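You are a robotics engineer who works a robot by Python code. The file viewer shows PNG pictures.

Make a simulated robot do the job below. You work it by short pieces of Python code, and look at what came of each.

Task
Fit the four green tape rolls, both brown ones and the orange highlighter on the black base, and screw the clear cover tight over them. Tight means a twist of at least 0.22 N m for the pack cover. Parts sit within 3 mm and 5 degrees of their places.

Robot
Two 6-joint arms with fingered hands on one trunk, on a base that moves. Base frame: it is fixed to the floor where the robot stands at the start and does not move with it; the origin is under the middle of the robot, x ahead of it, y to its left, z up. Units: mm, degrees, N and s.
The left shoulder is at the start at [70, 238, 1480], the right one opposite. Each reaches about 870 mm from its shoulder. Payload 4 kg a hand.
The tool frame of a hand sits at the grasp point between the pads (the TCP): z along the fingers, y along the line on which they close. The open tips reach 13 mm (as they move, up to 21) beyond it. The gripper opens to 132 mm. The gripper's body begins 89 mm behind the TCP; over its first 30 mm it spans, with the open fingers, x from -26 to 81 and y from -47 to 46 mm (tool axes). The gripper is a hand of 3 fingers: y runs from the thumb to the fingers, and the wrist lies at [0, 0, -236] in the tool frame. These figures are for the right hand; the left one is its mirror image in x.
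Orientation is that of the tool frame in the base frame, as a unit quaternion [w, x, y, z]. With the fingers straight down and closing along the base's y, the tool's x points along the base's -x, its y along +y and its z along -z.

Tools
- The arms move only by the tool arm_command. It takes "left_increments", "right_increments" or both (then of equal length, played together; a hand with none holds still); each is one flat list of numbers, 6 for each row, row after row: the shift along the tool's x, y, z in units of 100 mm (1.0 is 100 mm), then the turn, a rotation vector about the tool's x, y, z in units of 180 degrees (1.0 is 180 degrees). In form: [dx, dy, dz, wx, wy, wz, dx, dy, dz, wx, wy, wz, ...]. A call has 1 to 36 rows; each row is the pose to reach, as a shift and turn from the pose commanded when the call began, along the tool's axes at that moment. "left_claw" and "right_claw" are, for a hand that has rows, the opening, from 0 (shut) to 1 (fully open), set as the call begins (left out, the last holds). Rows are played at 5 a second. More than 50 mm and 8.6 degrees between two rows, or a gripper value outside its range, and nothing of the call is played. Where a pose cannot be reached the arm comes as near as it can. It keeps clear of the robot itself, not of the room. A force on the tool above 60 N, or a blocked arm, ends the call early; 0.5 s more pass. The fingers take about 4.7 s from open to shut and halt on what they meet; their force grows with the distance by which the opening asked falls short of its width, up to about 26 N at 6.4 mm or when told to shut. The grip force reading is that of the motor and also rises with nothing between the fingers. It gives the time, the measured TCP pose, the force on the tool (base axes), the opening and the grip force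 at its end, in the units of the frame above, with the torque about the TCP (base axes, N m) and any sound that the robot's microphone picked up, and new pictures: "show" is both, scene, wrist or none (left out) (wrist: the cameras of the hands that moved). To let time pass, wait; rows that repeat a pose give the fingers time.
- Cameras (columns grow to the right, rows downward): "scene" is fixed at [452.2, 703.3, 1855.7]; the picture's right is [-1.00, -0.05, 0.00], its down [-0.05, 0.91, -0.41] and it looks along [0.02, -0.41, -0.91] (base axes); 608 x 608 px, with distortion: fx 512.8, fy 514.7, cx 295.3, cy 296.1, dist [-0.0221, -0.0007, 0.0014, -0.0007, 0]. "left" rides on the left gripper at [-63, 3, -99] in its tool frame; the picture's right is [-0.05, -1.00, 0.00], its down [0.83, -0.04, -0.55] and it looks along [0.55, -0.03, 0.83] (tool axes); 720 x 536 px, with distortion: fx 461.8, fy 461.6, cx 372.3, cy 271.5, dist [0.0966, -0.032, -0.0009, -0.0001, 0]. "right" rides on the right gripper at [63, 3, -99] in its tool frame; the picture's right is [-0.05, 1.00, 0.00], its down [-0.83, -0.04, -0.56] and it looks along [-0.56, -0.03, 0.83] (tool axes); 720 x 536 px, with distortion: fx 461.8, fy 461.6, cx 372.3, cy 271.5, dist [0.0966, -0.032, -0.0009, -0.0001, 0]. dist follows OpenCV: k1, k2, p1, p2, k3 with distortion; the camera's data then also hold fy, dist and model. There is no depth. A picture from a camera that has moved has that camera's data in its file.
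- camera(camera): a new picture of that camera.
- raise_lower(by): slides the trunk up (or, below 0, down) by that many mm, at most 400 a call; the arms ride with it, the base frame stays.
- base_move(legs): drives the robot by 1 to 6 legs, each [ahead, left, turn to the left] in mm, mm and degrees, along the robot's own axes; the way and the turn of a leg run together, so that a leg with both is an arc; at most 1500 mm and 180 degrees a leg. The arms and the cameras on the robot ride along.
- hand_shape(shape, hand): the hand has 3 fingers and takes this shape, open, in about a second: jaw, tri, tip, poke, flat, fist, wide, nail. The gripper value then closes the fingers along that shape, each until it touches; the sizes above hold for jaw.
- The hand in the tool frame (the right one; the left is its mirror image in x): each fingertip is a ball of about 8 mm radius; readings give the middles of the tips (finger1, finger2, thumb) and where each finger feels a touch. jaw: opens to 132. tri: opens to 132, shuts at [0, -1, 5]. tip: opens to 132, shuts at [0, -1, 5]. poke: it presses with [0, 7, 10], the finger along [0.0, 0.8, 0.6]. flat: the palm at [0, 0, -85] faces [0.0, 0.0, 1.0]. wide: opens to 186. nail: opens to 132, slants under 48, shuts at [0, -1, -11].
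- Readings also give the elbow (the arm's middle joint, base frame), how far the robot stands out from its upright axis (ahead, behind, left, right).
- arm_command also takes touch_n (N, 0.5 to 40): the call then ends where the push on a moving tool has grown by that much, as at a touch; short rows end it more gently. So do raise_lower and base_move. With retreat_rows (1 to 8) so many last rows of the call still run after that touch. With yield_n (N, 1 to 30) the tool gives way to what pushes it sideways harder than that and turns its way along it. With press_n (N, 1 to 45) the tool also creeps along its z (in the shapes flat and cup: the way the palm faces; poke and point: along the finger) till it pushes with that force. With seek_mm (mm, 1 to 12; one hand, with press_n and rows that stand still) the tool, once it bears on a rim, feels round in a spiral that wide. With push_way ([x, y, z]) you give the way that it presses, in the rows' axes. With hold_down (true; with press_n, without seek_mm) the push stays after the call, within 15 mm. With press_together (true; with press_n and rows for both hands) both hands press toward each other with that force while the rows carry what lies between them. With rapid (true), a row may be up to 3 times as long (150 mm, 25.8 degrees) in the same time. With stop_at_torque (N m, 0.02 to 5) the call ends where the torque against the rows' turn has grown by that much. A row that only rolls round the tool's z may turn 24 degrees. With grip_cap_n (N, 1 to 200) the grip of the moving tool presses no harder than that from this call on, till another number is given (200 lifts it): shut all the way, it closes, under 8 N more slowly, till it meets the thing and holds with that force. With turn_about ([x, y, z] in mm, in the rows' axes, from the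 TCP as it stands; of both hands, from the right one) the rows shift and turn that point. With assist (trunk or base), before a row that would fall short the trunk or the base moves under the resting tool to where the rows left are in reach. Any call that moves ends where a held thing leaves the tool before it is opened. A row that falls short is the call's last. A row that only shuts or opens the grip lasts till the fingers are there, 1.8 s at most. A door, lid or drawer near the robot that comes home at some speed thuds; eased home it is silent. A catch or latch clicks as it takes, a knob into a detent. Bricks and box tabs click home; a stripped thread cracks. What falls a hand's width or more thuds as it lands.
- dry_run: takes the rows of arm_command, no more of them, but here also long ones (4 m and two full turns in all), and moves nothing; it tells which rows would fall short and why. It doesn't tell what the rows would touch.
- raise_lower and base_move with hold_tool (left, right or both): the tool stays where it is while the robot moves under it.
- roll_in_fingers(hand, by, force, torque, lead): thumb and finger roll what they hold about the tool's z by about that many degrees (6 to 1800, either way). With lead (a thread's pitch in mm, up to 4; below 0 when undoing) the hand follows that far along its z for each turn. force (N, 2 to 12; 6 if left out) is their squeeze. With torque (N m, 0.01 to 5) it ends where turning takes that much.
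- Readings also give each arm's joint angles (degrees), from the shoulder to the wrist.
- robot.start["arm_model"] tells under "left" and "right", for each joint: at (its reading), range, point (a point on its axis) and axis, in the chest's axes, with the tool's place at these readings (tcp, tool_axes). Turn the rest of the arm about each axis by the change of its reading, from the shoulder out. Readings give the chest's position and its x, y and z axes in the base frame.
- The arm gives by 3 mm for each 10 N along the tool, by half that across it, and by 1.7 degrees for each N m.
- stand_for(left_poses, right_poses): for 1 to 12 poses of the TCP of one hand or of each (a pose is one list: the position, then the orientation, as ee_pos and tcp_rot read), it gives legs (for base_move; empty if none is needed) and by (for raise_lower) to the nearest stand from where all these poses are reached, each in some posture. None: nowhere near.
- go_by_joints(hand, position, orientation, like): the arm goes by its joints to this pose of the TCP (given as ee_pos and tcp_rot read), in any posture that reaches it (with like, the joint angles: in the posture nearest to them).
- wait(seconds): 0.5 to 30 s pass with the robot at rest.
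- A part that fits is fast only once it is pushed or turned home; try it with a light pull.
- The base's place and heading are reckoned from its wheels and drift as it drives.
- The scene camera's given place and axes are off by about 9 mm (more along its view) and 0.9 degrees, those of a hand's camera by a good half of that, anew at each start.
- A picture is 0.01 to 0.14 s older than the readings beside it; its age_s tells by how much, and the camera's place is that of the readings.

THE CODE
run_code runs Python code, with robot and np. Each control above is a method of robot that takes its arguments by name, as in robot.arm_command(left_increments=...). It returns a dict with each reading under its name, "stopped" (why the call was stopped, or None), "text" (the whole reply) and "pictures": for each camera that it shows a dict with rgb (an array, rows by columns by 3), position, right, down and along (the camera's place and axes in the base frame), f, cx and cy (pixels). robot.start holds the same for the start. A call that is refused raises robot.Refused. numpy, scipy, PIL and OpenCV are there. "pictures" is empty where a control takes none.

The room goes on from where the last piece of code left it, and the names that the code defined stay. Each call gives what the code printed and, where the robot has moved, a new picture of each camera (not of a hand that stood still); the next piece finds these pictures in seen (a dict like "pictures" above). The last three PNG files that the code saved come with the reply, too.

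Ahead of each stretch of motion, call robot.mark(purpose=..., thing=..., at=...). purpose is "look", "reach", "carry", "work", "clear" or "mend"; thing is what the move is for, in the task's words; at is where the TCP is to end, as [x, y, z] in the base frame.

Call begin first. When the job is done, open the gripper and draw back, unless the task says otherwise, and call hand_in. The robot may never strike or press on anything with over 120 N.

Request:
begin()

```text
The code runs in /workdir/runs/start0.
clock: 0.0
left_ee_pos: [466.5, 414.0, 1072.0]
left_tcp_rot: [0.0, 0.0, 1.0, 0.0]
left_ft_force: [0.6, 0.9, 0.5]
left_ft_torque: [0.02, 0.0, -0.03]
left_grip_width: 131.9
left_finger_force: 0.1
left_shape: jaw
left_fingertips: [[-11.9, 74.2, 4.6], [12.1, 73.4, 5.3], [0.1, -74.7, 4.6]]
left_joint angles: [13.0, 34.8, 0.0, 97.5, 36.1, -109.1, 94.5]
left_elbow: [158.8, 421.9, 1229.9]
right_ee_pos: [432.4, -237.6, 1030.6]
right_tcp_rot: [-0.001, 0.0, 1.0, 0.0]
right_ft_force: [1.0, -0.3, 0.3]
right_ft_torque: [0.01, -0.03, -0.02]
right_grip_width: 132.0
right_finger_force: 0.1
right_shape: jaw
right_fingertips: [[12.2, 73.9, 5.2], [-12.7, 74.1, 4.8], [0.0, -75.0, 4.6]]
right_joint angles: [5.6, 0.0, 0.0, 109.1, 0.0, -114.6, -90.0]
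right_elbow: [130.2, -237.6, 1165.5]
trunk travel left (down, up): [-926.0, 14.0]
robot x, y, heading: [-1.6, 0.4, 0.1]
stands out: [555.0, 235.0, 498.0, 323.0]
chest position: [2.9, 2.2, 1479.3]
chest axes: [[1.0, 0.0, -0.0021], [0.0, 1.0, -0.0007], [0.0021, 0.0007, 1.0]]
at 0 s; pictures: scene, right, left
```

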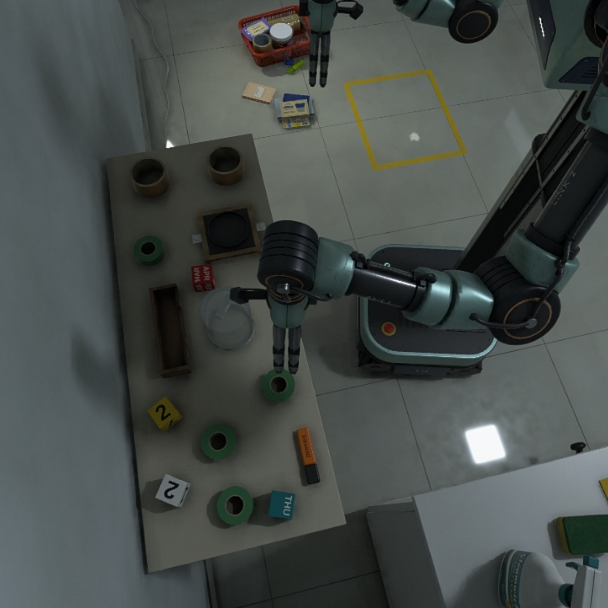

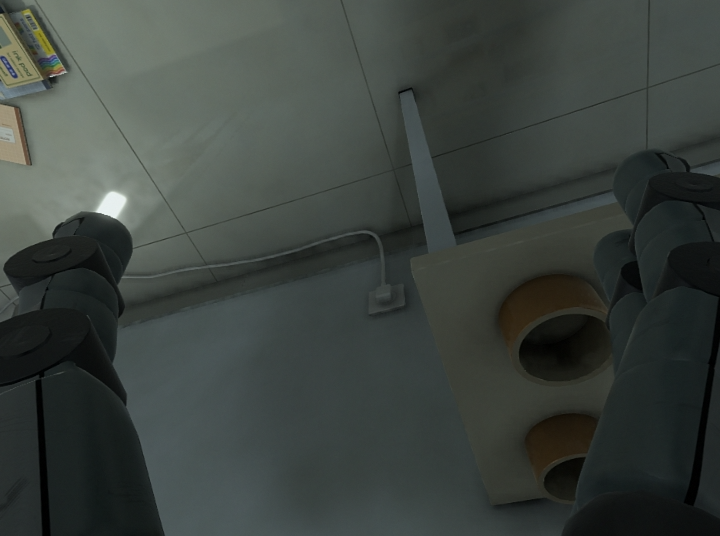

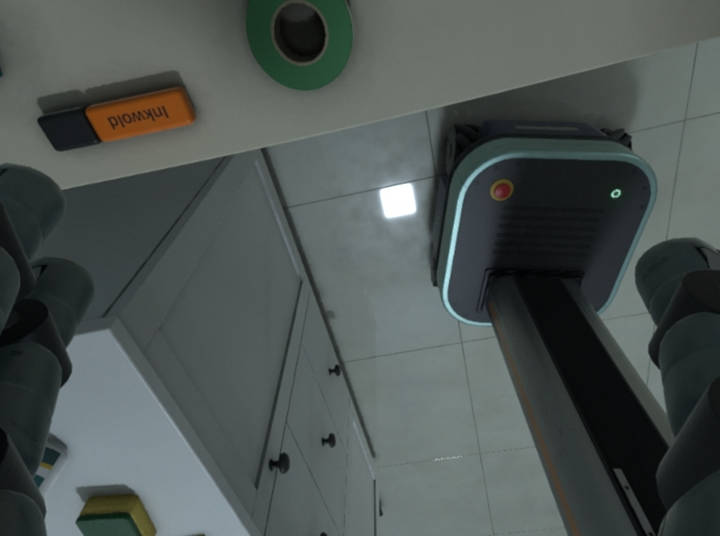

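```python
from PIL import Image
import cv2, json
S=robot.start
print(S.keys())
for k,v in S['pictures'].items():
    print(k,{a:b for a,b in v.items() if a!='rgb'})
print(S['arm_model'])
def crop(img,box,scale,name,gamma=0.7):
    a=np.array(img)
    a=(255*(a/255.)**gamma).astype(np.uint8)
    im=Image.fromarray(a).crop(box)
    im=im.resize((int(im.width*scale),int(im.height*scale)),Image.BICUBIC)
    im.save(name)
sc=S['pictures']['scene']['rgb']
crop(sc,(100,130,300,360),5,'a.png')
crop(sc,(130,350,350,560),5,'b.png')
crop(sc,(180,190,280,290),10,'c.png',0.55)
```

```text
dict_keys(['stopped', 'text', 'clock', 'left_ee_pos', 'left_tcp_rot', 'left_ft_force', 'left_ft_torque', 'left_grip_width', 'left_finger_force', 'left_shape', 'left_fingertips', 'left_joint angles', 'left_elbow', 'right_ee_pos', 'right_tcp_rot', 'right_ft_force', 'right_ft_torque', 'right_grip_width', 'right_finger_force', 'right_shape', 'right_fingertips', 'right_joint angles', 'right_elbow', 'trunk travel left (down, up)', 'robot x, y, heading', 'stands out', 'chest position', 'chest axes', 'pictures', 'arm_model'])
scene {'position': array([ 452.2,  703.3, 1855.7]), 'right': array([-0.9986, -0.0536,  0.    ]), 'down': array([-0.0489,  0.9118, -0.4077]), 'along': array([ 0.0218, -0.4071, -0.9131]), 'f': 512.8, 'cx': 295.3, 'cy': 296.1, 'fy': 514.7, 'dist': array([-0.0221, -0.0007,  0.0014, -0.0007,  0.    ]), 'model': 'radial', 'age_s': 0.091}
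right {'position': array([ 371.2, -234. , 1129.8]), 'right': array([ 0.0527,  0.9986, -0.001 ]), 'down': array([ 0.8312, -0.0433,  0.5542]), 'along': array([ 0.5534, -0.03  , -0.8324]), 'f': 461.8, 'cx': 372.3, 'cy': 271.5, 'fy': 461.6, 'dist': array([ 0.0966, -0.032 , -0.0009, -0.0001,  0.    ]), 'model': 'radial', 'age_s': 0.093}
left {'position': array([ 529.8,  418.7, 1170.6]), 'right': array([ 5.230e-02, -9.987e-01,  6.000e-04]), 'down': array([-0.8306, -0.0432,  0.5552]), 'along': array([-0.5544, -0.0296, -0.8317]), 'f': 461.8, 'cx': 372.3, 'cy': 271.5, 'fy': 461.6, 'dist': array([ 0.0966, -0.032 , -0.0009, -0.0001,  0.    ]), 'model': 'radial', 'age_s': 0.081}
{'left': {'at': [12.97, 34.82, 0.0, 97.55, 36.08, -109.06, 94.55], 'range': [[-66.0, 170.0], [-23.0, 147.0], [0.0, 0.0], [2.0, 144.0], [-164.0, 164.0], [-115.0, 115.0], [-172.0, 172.0]], 'point': [[66.9, 166.8, 0.7], [66.9, 236.6, 0.7], [84.8, 291.6, -76.1], [155.7, 419.8, -248.6], [260.0, 429.2, -238.2], [461.9, 413.0, -167.5], [462.1, 413.1, -222.5]], 'axis': [[0.0, -1.0, -0.0007], [0.974, -0.0002, 0.2266], [0.0, 0.0, 0.0], [0.1294, -0.8205, -0.5568], [-0.9411, 0.0752, -0.3295], [-0.0793, -0.9968, -0.001], [-0.0031, -0.0007, 1.0]], 'slides': [False, False, False, False, False, False, False], 'tcp': [462.6, 413.2, -403.8], 'tool_axes': [[-1.0, 0.0001, -0.0031], [0.0001, 1.0, 0.0007], [0.0031, 0.0007, -1.0]]}, 'right': {'at': [5.62, 0.01, 0.0, 109.07, 0.0, -114.63, -90.0], 'range': [[-66.0, 170.0], [-23.0, 147.0], [0.0, 0.0], [2.0, 144.0], [-164.0, 164.0], [-115.0, 115.0], [-172.0, 172.0]], 'point': [[66.9, -168.9, 0.5], [66.9, -238.7, 0.4], [76.5, -238.7, -95.3], [128.8, -238.5, -315.5], [233.0, -238.5, -300.3], [427.7, -238.6, -210.3], [427.8, -238.6, -265.3]], 'axis': [[0.0, -1.0, -0.0007], [-0.995, 0.0001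, -0.1001], [0.0, 0.0, 0.0], [0.0, -1.0, -0.0006], [0.9077, -0.0003, 0.4196], [0.0, -1.0, -0.0006], [0.0033, 0.0006, -1.0]], 'slides': [False, False, False, False, False, False, False], 'tcp': [428.4, -238.5, -446.7], 'tool_axes': [[-1.0, 0.0001, -0.0033], [0.0001, 1.0, 0.0006], [0.0033, 0.0006, -1.0]]}}
at 0 s; pictures: a.png, b.png, c.png
```

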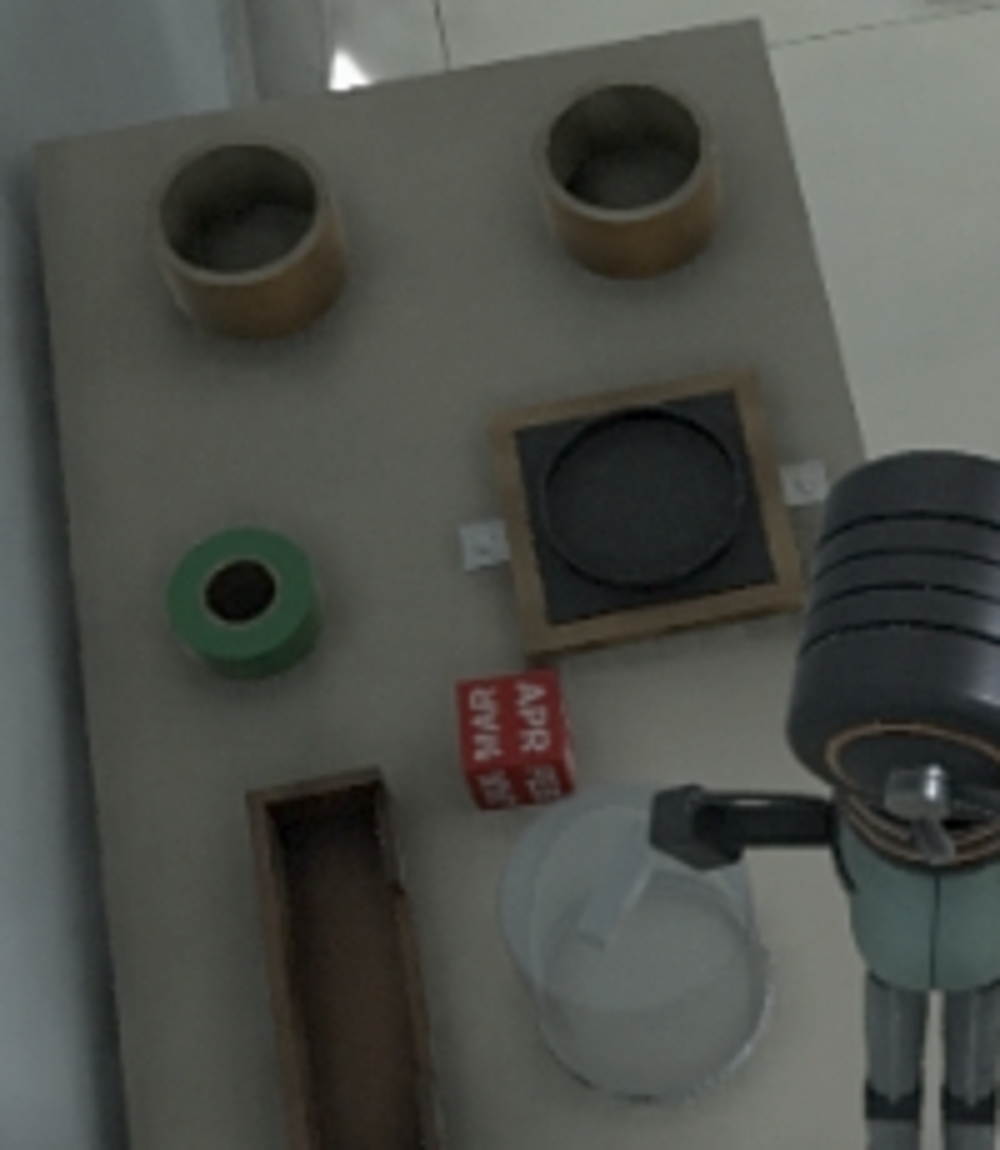

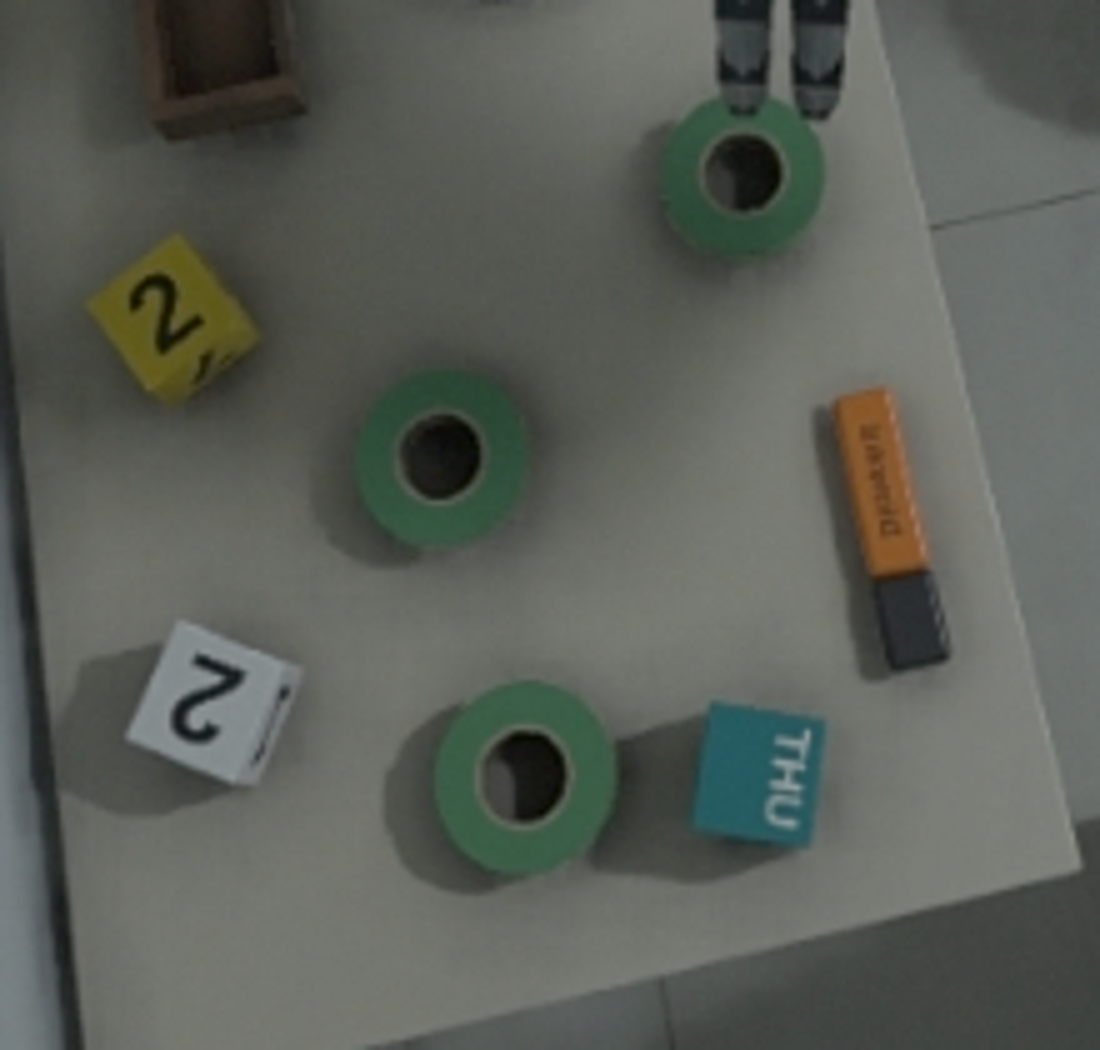

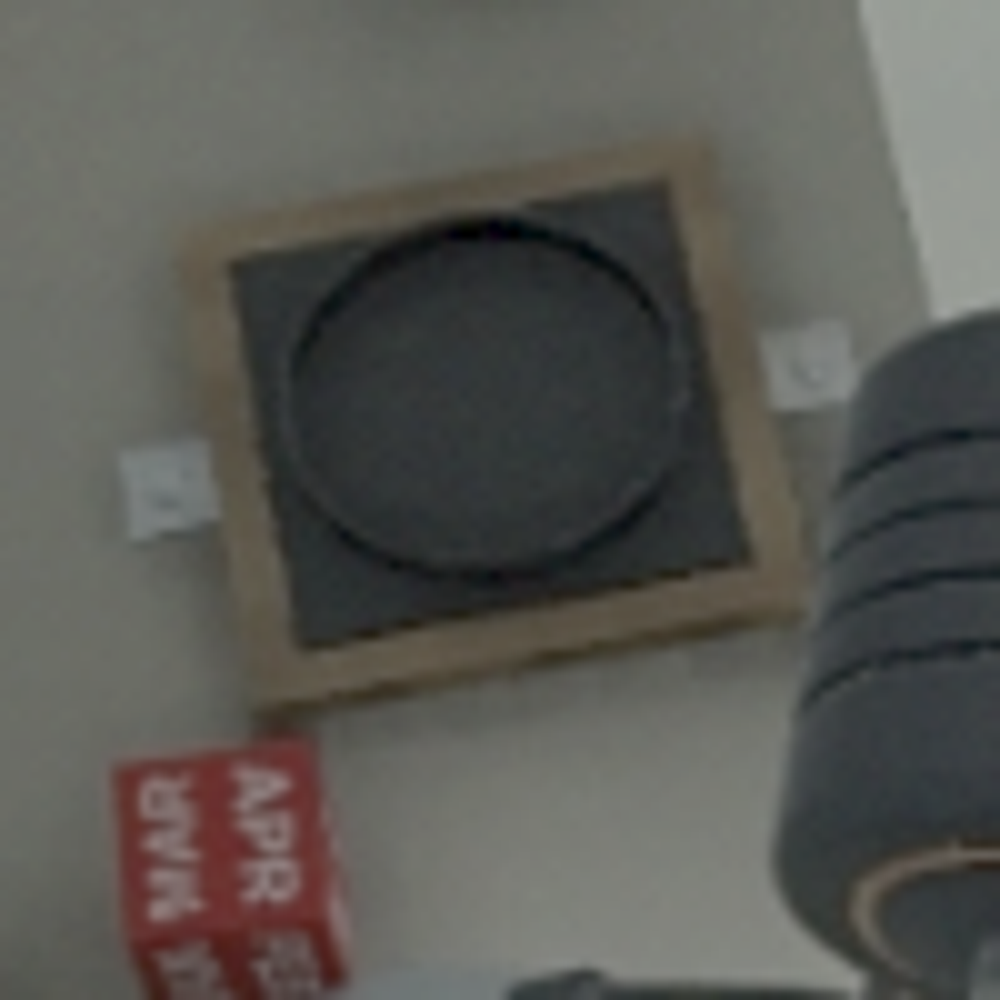

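```python
from scipy.spatial.transform import Rotation as Rot
from scipy.optimize import least_squares
def K(p): return np.array([[p['f'],0,p['cx']],[0,p['fy'],p['cy']],[0,0,1.]])
def Rc(p): return np.array([p['right'],p['down'],p['along']]).T
def ray(p,u,v):
    n=cv2.undistortPoints(np.array([[[u,v]]],float),K(p),np.array(p['dist'],float))[0,0]
    d=Rc(p)@np.array([n[0],n[1],1]); return d/np.linalg.norm(d)
def onz(p,u,v,z):
    d=ray(p,u,v); o=np.array(p['position']); return o+d*(z-o[2])/d[2]
def proj(p,X):
    X=np.atleast_2d(np.array(X,float)); c=(X-p['position'])@Rc(p)
    r,_=cv2.projectPoints(c.reshape(-1,1,3),np.zeros(3),np.zeros(3),K(p),np.array(p['dist'],float))
    return r.reshape(-1,2)
def tri(obs):
    A=np.zeros((3,3));b=np.zeros(3)
    for p,u,v in obs:
        d=ray(p,u,v);M=np.eye(3)-np.outer(d,d);A+=M;b+=M@p['position']
    X=np.linalg.solve(A,b)
    return X.round(1),[ (proj(p,X)[0]-[u,v]).round(1) for p,u,v in obs]
P0=S['pictures']
crop(P0['left']['rgb'],(20,0,380,200),3.5,'a.png')
crop(P0['right']['rgb'],(390,200,660,536),3.5,'b.png',0.55)
crop(sc,(185,270,275,360),11,'c.png',0.8)
s,l,r=P0['scene'],P0['left'],P0['right']
print('green',tri([(s,278.2,384),(l,300,32)]))
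print('corner',tri([(s,251.5,133.5),(r,411,259)]))
print('corner2',tri([(s,106.5,158.5),(r,492,505)]))
print('brown',tri([(s,224.3,158.7),(r,565,346)]))
print('hl',tri([(s,309.5,464.3),(l,93,125)]))
```

```text
green (array([496. , 456.5, 888.1]), [array([ 1.2, -0.5]), array([-2.1, -5.1])])
corner (array([ 603. , -218.9,  793.9]), [array([5.4, 4.6]), array([-7.3, 19.1])])
corner2 (array([ 975.1, -117.7,  796. ]), [array([2.9, 4.3]), array([-4.1,  9.3])])
brown (array([658.1, -94.1, 845.6]), [array([4.4, 4. ]), array([-6.5, 15.4])])
hl (array([428.8, 596.9, 857.2]), [array([ 1.4, -0.6]), array([-2.9, -4.1])])
at 0 s; pictures: a.png, b.png, c.png
```

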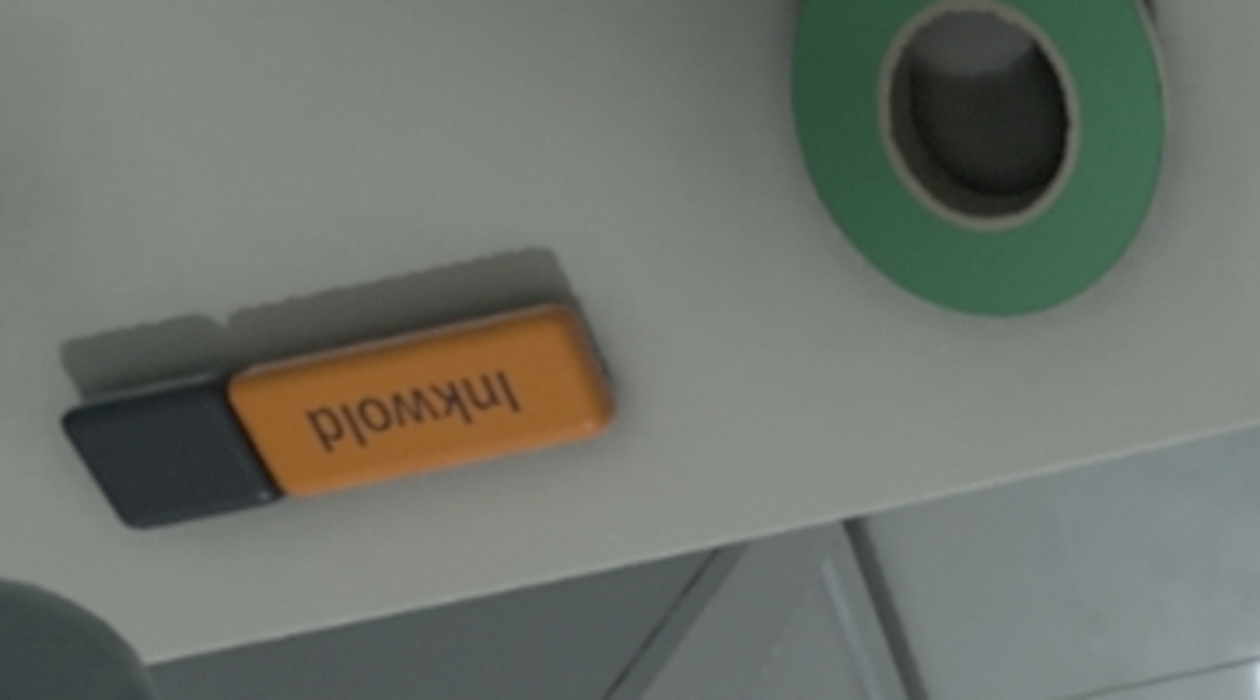

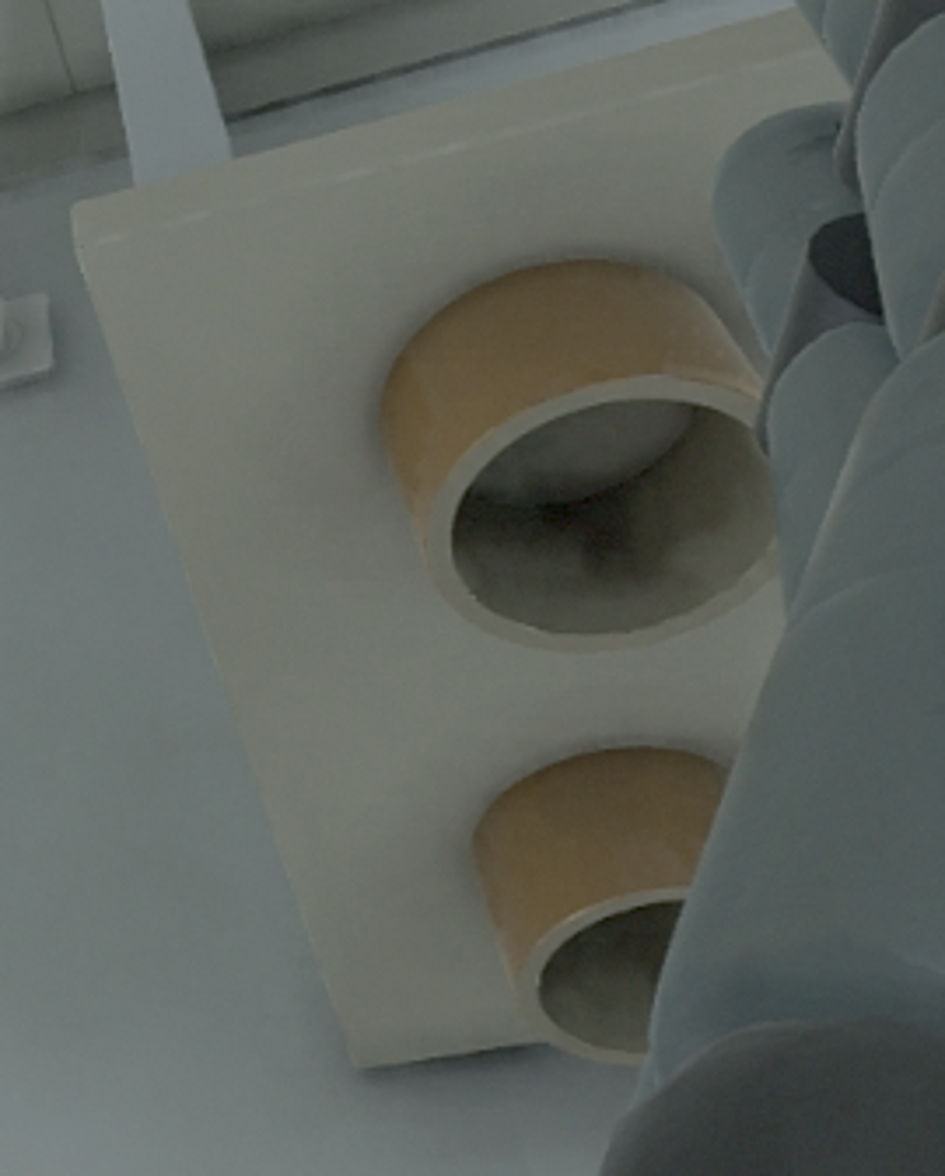

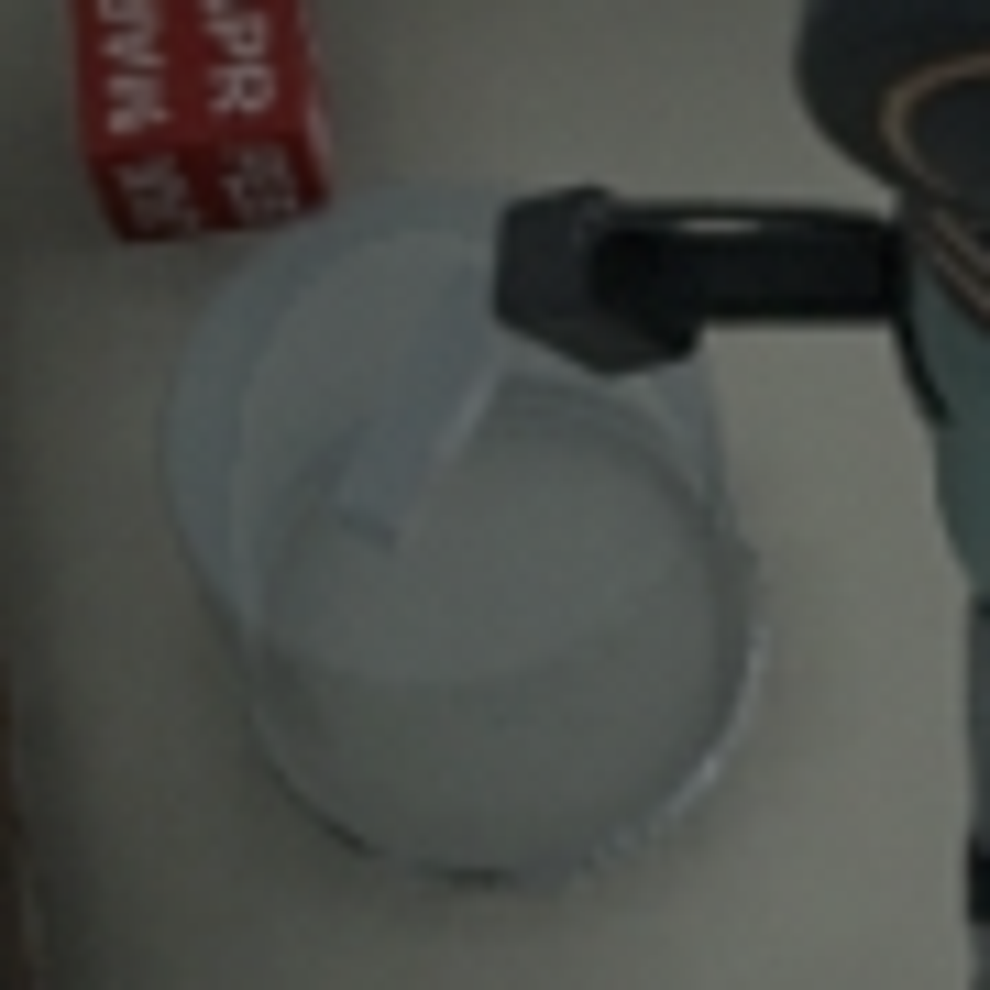

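```python
def avgcam(name,n=6):
    ps=[]
    for i in range(n):
        o=robot.camera(camera=name); ps.append(o['pictures'][name])
    p=dict(ps[-1]); p['rgb']=np.mean([q['rgb'].astype(float) for q in ps],0)
    return p,o
s0,o=avgcam('scene',10); l0,_=avgcam('left'); r0,_=avgcam('right')
print(o['text'])
def q2R(q): return Rot.from_quat([q[1],q[2],q[3],q[0]]).as_matrix()
def R2q(R):
    q=Rot.from_matrix(R).as_quat(); return [float(q[3]),float(q[0]),float(q[1]),float(q[2])]
from PIL import ImageDraw
def view(p,box,scale,name,gamma=0.7,pts=(),curves=(),grid=0):
    a=(255*(np.clip(p['rgb'],0,255)/255.)**gamma).astype(np.uint8)
    im=Image.fromarray(a).crop(box); im=im.resize((int(im.width*scale),int(im.height*scale)),Image.BICUBIC)
    d=ImageDraw.Draw(im)
    T=lambda u,v:((u+.5-box[0])*scale,(v+.5-box[1])*scale)
    for u,v in pts:
        x,y=T(u,v); d.line([x-4,y,x+4,y],fill='red'); d.line([x,y-4,x,y+4],fill='red')
    for c in curves:
        for u,v in c:
            x,y=T(u,v); d.ellipse([x-1,y-1,x+1,y+1],fill='red')
    if grid:
        for u in range((box[0]//grid+1)*grid,box[2],grid):
            x,_=T(u,0); d.line([x,0,x,8],fill='yellow'); d.text((x+2,8),str(u),fill='yellow')
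        for v in range((box[1]//grid+1)*grid,box[3],grid):
            _,y=T(0,v); d.line([0,y,8,y],fill='yellow'); d.text((10,y-5),str(v),fill='yellow')
    im.save(name)
def tips(o,h): return np.array(o[h+'_ee_pos'])+np.array(o[h+'_fingertips'])@q2R(o[h+'_tcp_rot']).T
tl,tr=tips(S,'left'),tips(S,'right')
print(proj(s0,tl),proj(s0,tr))
view(s0,(0,0,608,608),2.4,'a.png',pts=np.vstack([proj(s0,tl),proj(s0,tr)]),grid=50)
view(l0,(0,0,720,536),2,'b.png',pts=proj(l0,tl),grid=50)
view(r0,(0,0,720,536),2,'c.png',pts=proj(r0,tr),grid=50)
```

```text
taken
[[286.00386831 375.09400447]
 [301.23803897 375.51215132]
 [298.44775855 289.4616025 ]] [[331.28181382  88.46230234]
 [319.84994537  87.92960465]
 [327.49006513  40.04522545]]
at 0 s; pictures: a.png, b.png, c.png
```

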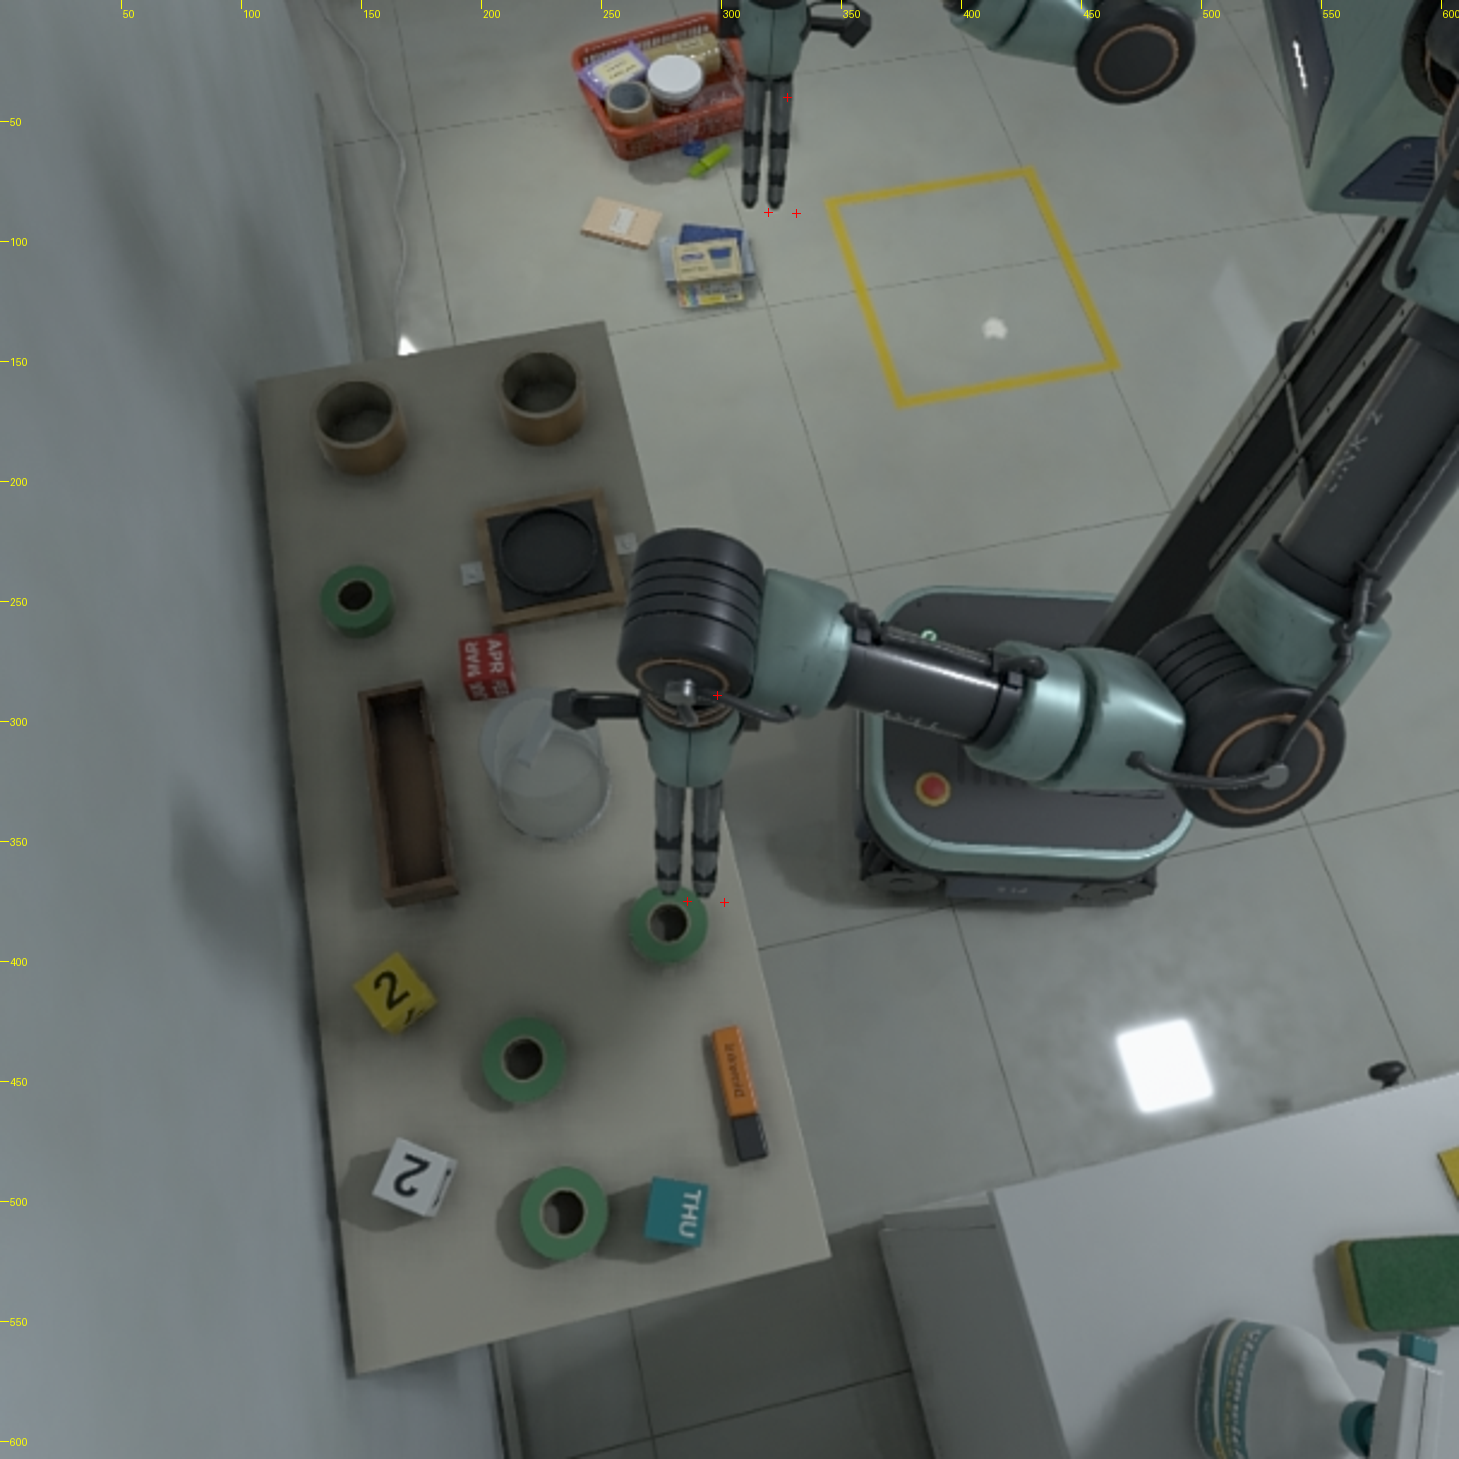

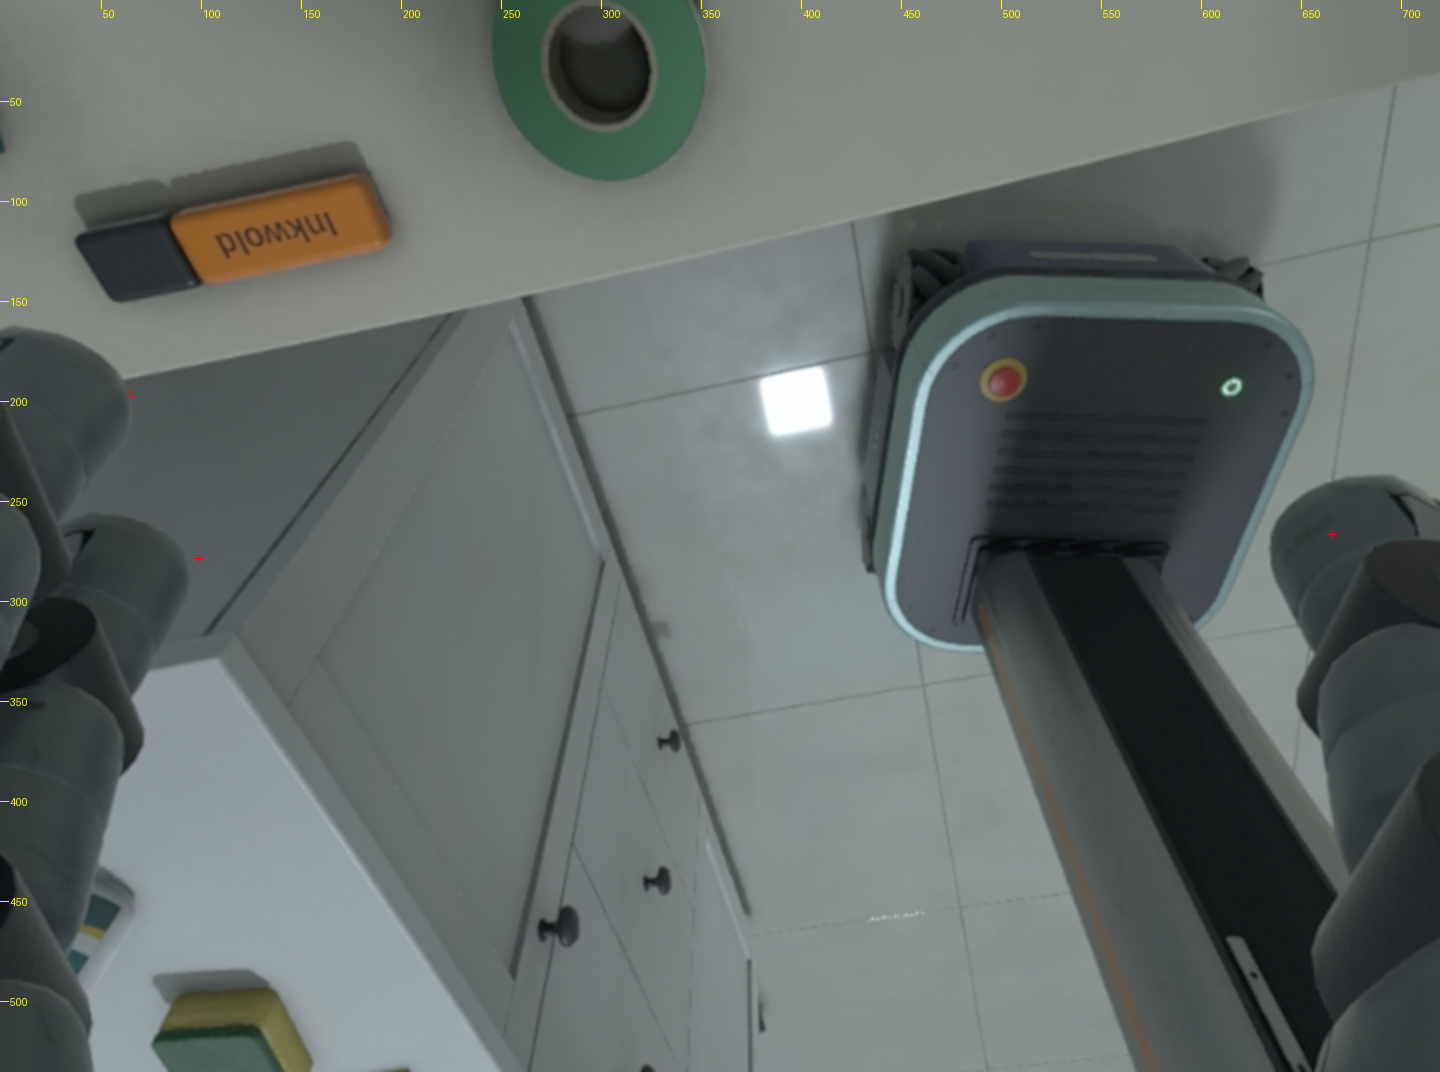

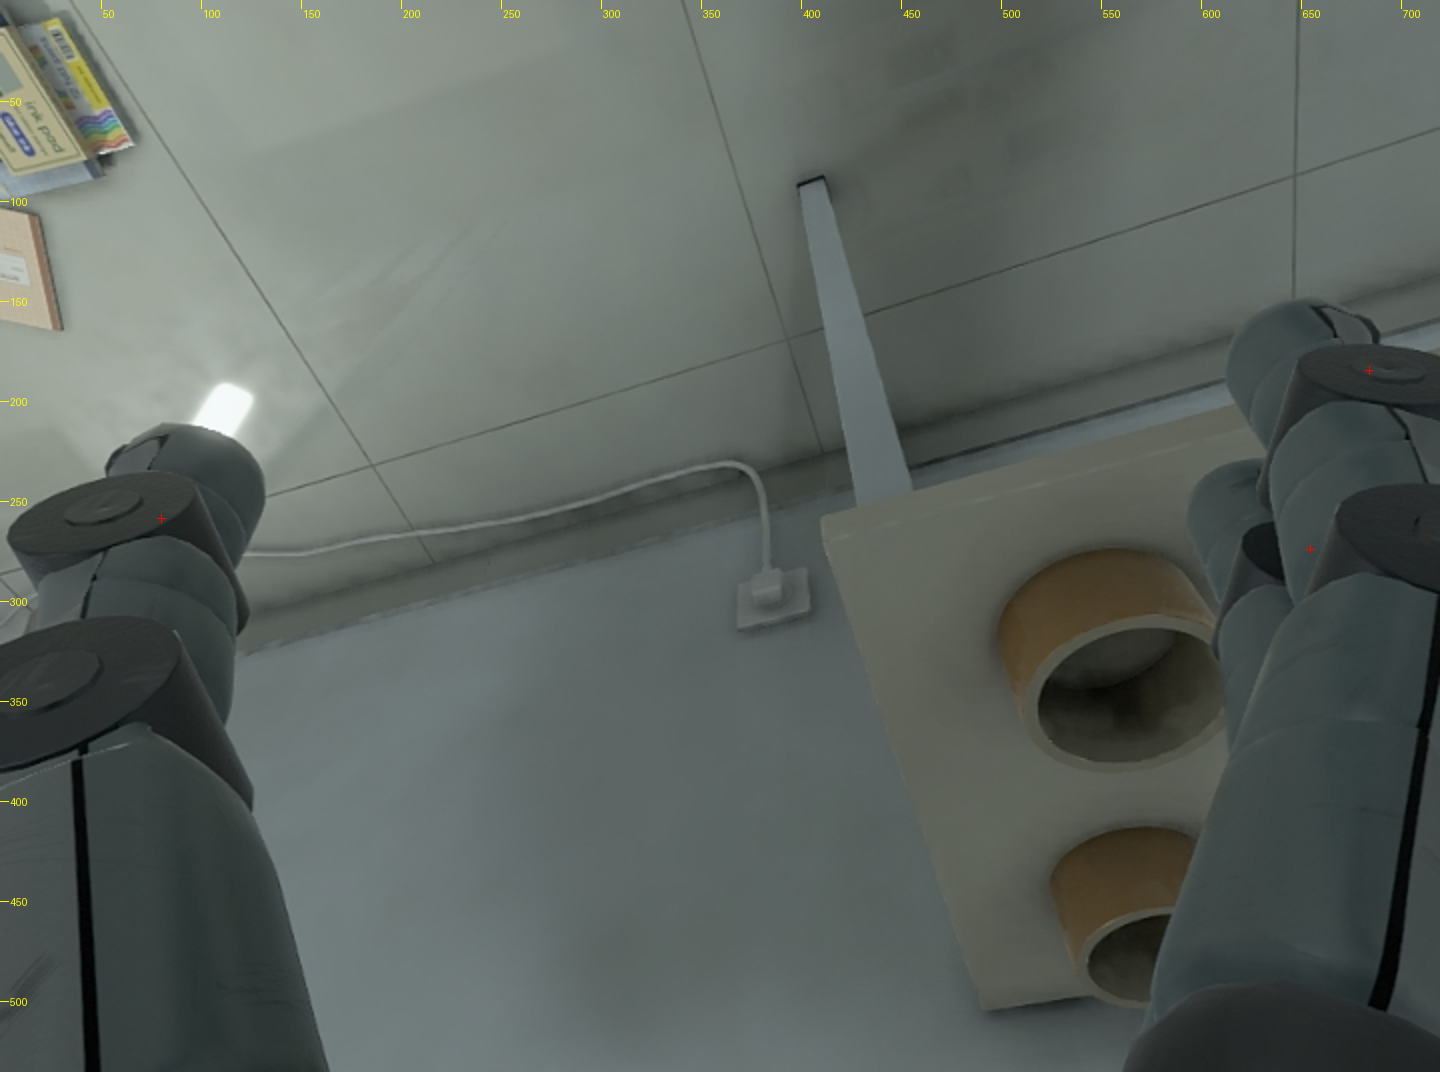

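```python
f=lambda u,v,s:(u/s-.5,v/s-.5)
ts=[f(*a,2.4) for a in [(416,131),(769,305),(853,574),(1171,510),(1305,824),(652,1425)]]
tlq=[f(*a,2) for a in [(872,353),(923,685),(960,907),(1371,240)]]
trq=[f(*a,2) for a in [(373,465),(788,339),(1295,176)]]
for p,t in((s0,ts),(l0,tlq),(r0,trq)):
    print([onz(p,u,v,0)[:2].round(0) for u,v in t])
view(s0,(260,345,320,405),14,'a.png',grid=5)
view(s0,(295,55,345,95),16,'b.png',grid=5)
view(s0,(280,415,340,495),12,'c.png',grid=5)
```

```text
[array([ 1187., -1427.]), array([ 428., -992.]), array([ 262., -399.]), array([-307., -563.]), array([-463.,   19.]), array([518., 904.])]
[array([ 64., 225.]), array([-521.,   63.]), array([-1109.,  -102.]), array([ 229., -355.])]
[array([ 966., -778.]), array([ 812., -204.]), array([658., 369.])]
at 0 s; pictures: a.png, b.png, c.png
```

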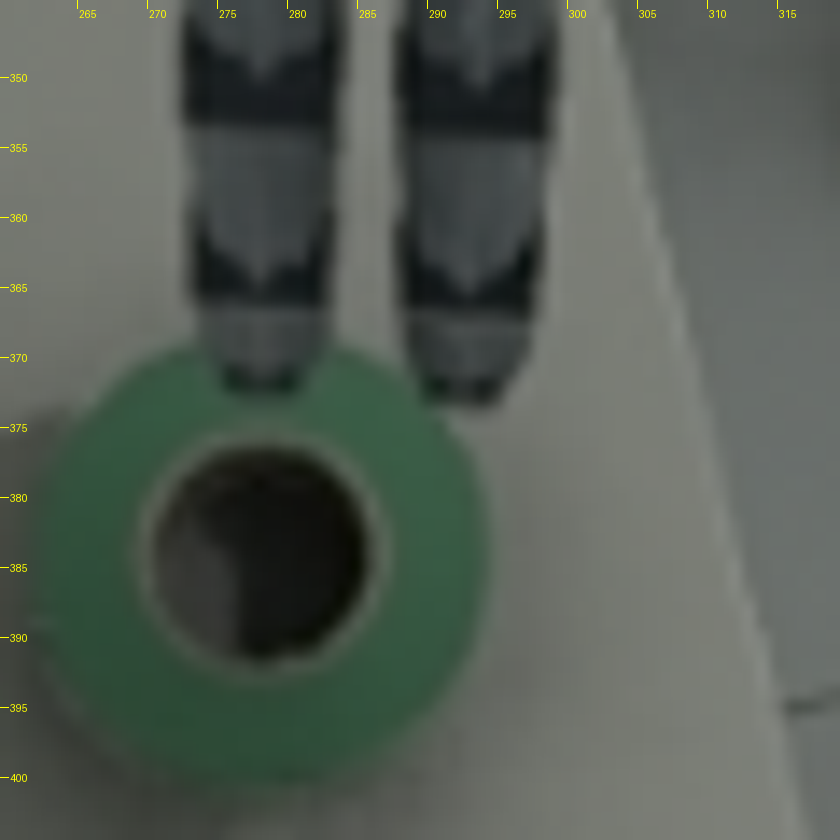

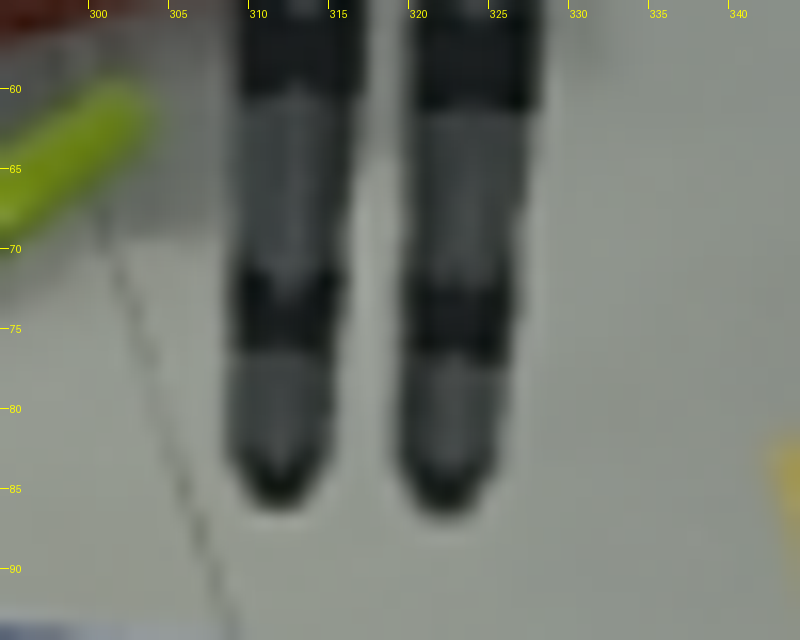

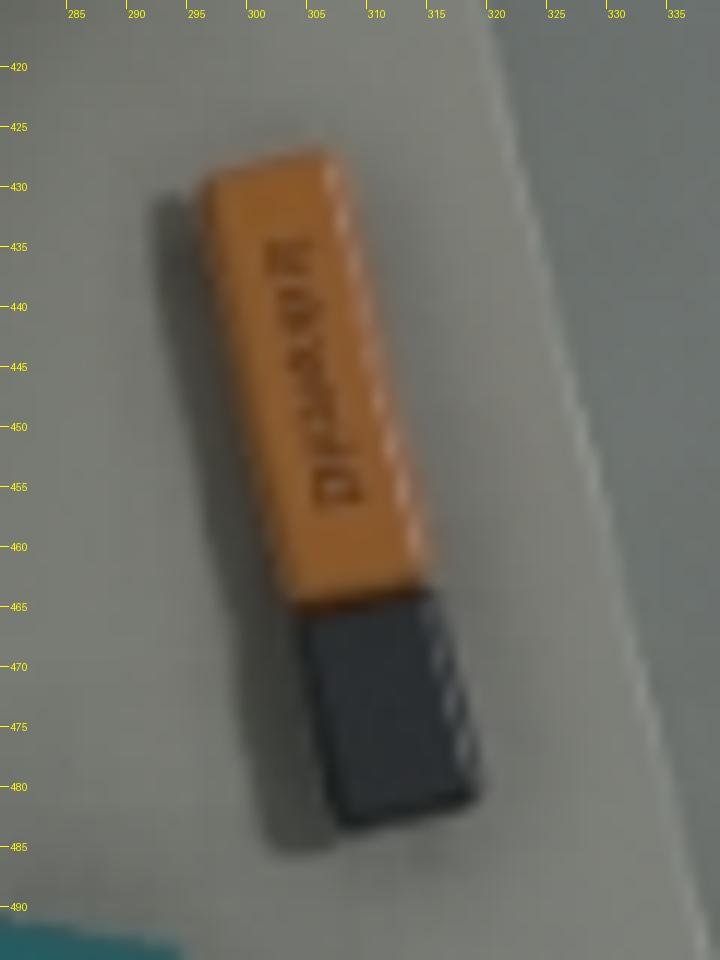

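```python
def corr(p,d):
    # d: 3 shift in camera axes (mm), 3 rot in camera axes (deg)
    q=dict(p); R=Rc(p); q['position']=np.array(p['position'])+R@d[:3]
    R2=R@Rot.from_rotvec(np.radians(d[3:6])).as_matrix()
    q['right'],q['down'],q['along']=R2.T; return q
class BA:
    def __init__(s): s.v={}; s.pr={}; s.res={}
    def add(s,n,x,sig=None,mu=None):
        s.v[n]=np.atleast_1d(np.array(x,float))
        if sig is not None: s.pr[n]=(s.v[n].copy() if mu is None else np.array(mu,float),np.array(sig,float))
    def unpack(s,x):
        o={};i=0
        for n,v in s.v.items(): o[n]=x[i:i+len(v)]; i+=len(v)
        return o
    def f(s,x):
        v=s.unpack(x); r=[np.ravel(fn(v)) for fn in s.res.values()]
        r+=[(v[n]-m)/sg for n,(m,sg) in s.pr.items()]
        return np.concatenate(r)
    def solve(s,show=True):
        x=np.concatenate(list(s.v.values())); o=least_squares(s.f,x,loss='soft_l1',f_scale=2.,x_scale='jac')
        s.v=s.unpack(o.x); C=np.linalg.pinv(o.jac.T@o.jac); s.sd=s.unpack(np.sqrt(np.diag(C)))
        if show:
            for n in s.v: print(n,s.v[n].round(2),'+-',s.sd[n].round(2))
            print({n:round(float(np.sqrt(np.mean(np.square(fn(s.v))))),2) for n,fn in s.res.items()})
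ba=BA()
ba.add('scene',np.zeros(6),[7,7,12,.7,.7,.7]); ba.add('left',np.zeros(6),[4,4,7,.4,.4,.4]); ba.add('right',np.zeros(6),[4,4,7,.4,.4,.4])
ba.add('grid',[235,-365,15.5,600],[100,100,5,20])
s0['cam']='scene';l0['cam']='left';r0['cam']='right'
def C(p,v=None): return corr(p,(v or ba.v)[p['cam']])
def gp(v,ij):
    x,y,a,pp=v['grid']; a=np.radians(a); ij=np.array(ij,float)
    return np.c_[x+pp*(ij[:,0]*np.cos(a)-ij[:,1]*np.sin(a)),y+pp*(ij[:,0]*np.sin(a)+ij[:,1]*np.cos(a)),np.zeros(len(ij))]
ba.res['gs']=lambda v:(proj(C(s0,v),gp(v,[(1,-2),(0,-1),(0,0),(-1,0),(-1,1),(1,2)]))-ts)/0.7
ba.res['gl']=lambda v:(proj(C(l0,v),gp(v,[(0,1),(-1,1),(-2,1),(0,0)]))-tlq)/0.8
ba.res['gr']=lambda v:(proj(C(r0,v),gp(v,[(1,-1),(1,0),(1,1)]))-trq)/0.7
ba.res['tips_s']=lambda v:(proj(C(s0,v),np.vstack([tl[:2],tr[:2]]))-[(278.1,368),(292.7,368.7),(322.5,83.2),(312,82.7)])/0.7
ba.res['tips_l']=lambda v:(proj(C(l0,v),tl)-[(28,195),(61,285),(668,268)])/5
ba.res['tips_r']=lambda v:(proj(C(r0,v),tr)-[(648,181),(624,258),(98,241)])/5
ba.add('zt',[830],[50])
def addpt(n,obs,sig=0.8,z=None):
    X,_=tri([(C(p),u,v) for p,u,v in obs])
    if z is None:
        ba.add(n,X,[200]*3); g=lambda v:v[n]
    else:
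        ba.add(n,X[:2],[200]*2); g=lambda v:np.r_[v[n],z(v)]
    ba.res[n]=lambda v:[(proj(C(p,v),g(v))[0]-[a,b])/sig for p,a,b in obs]
zt=lambda v:v['zt'][0]
addpt('c1',[(s0,251.5,133.3),(r0,411.5,270.5)],z=zt)
addpt('c2',[(s0,106.5,158.2),(r0,491,504.5)],z=zt)
addpt('hlm',[(s0,309.4,464.6),(l0,92.5,124)])
addpt('led',[(s0,386.6,264.8),(l0,615.5,193)])
addpt('btn',[(s0,388.2,328.2),(l0,501.3,189.5)])
ba.solve()
```

```text
scene [  2.82 -11.68 -19.93  -1.36   0.74   0.06] +- [2.13 2.68 2.92 0.15 0.12 0.12]
left [3.13 0.04 7.21 0.47 0.22 0.24] +- [0.91 0.73 1.04 0.11 0.16 0.16]
right [  1.66   4.37 -10.28   0.12   0.11  -0.32] +- [0.97 0.92 1.25 0.14 0.18 0.15]
grid [ 233.83 -360.29   15.4   598.55] +- [2.69 3.83 0.13 0.95]
zt [798.87] +- [1.89]
c1 [ 596.07 -208.91] +- [1.35 1.21]
c2 [ 961.54 -108.34] +- [2.53 1.98]
hlm [413.19 613.54 809.31] +- [1.29 1.79 3.04]
led [ 145.81 -119.7   247.68] +- [ 5.87  9.1  15.8 ]
btn [145.14 117.75 247.43] +- [ 5.57  5.58 14.75]
{'gs': 1.09, 'gl': 0.58, 'gr': 0.29, 'tips_s': 0.39, 'tips_l': 0.49, 'tips_r': 0.43, 'c1': 0.09, 'c2': 0.11, 'hlm': 0.04, 'led': 0.21, 'btn': 0.14}
at 0 s; pictures: none, as the robot has not moved
```

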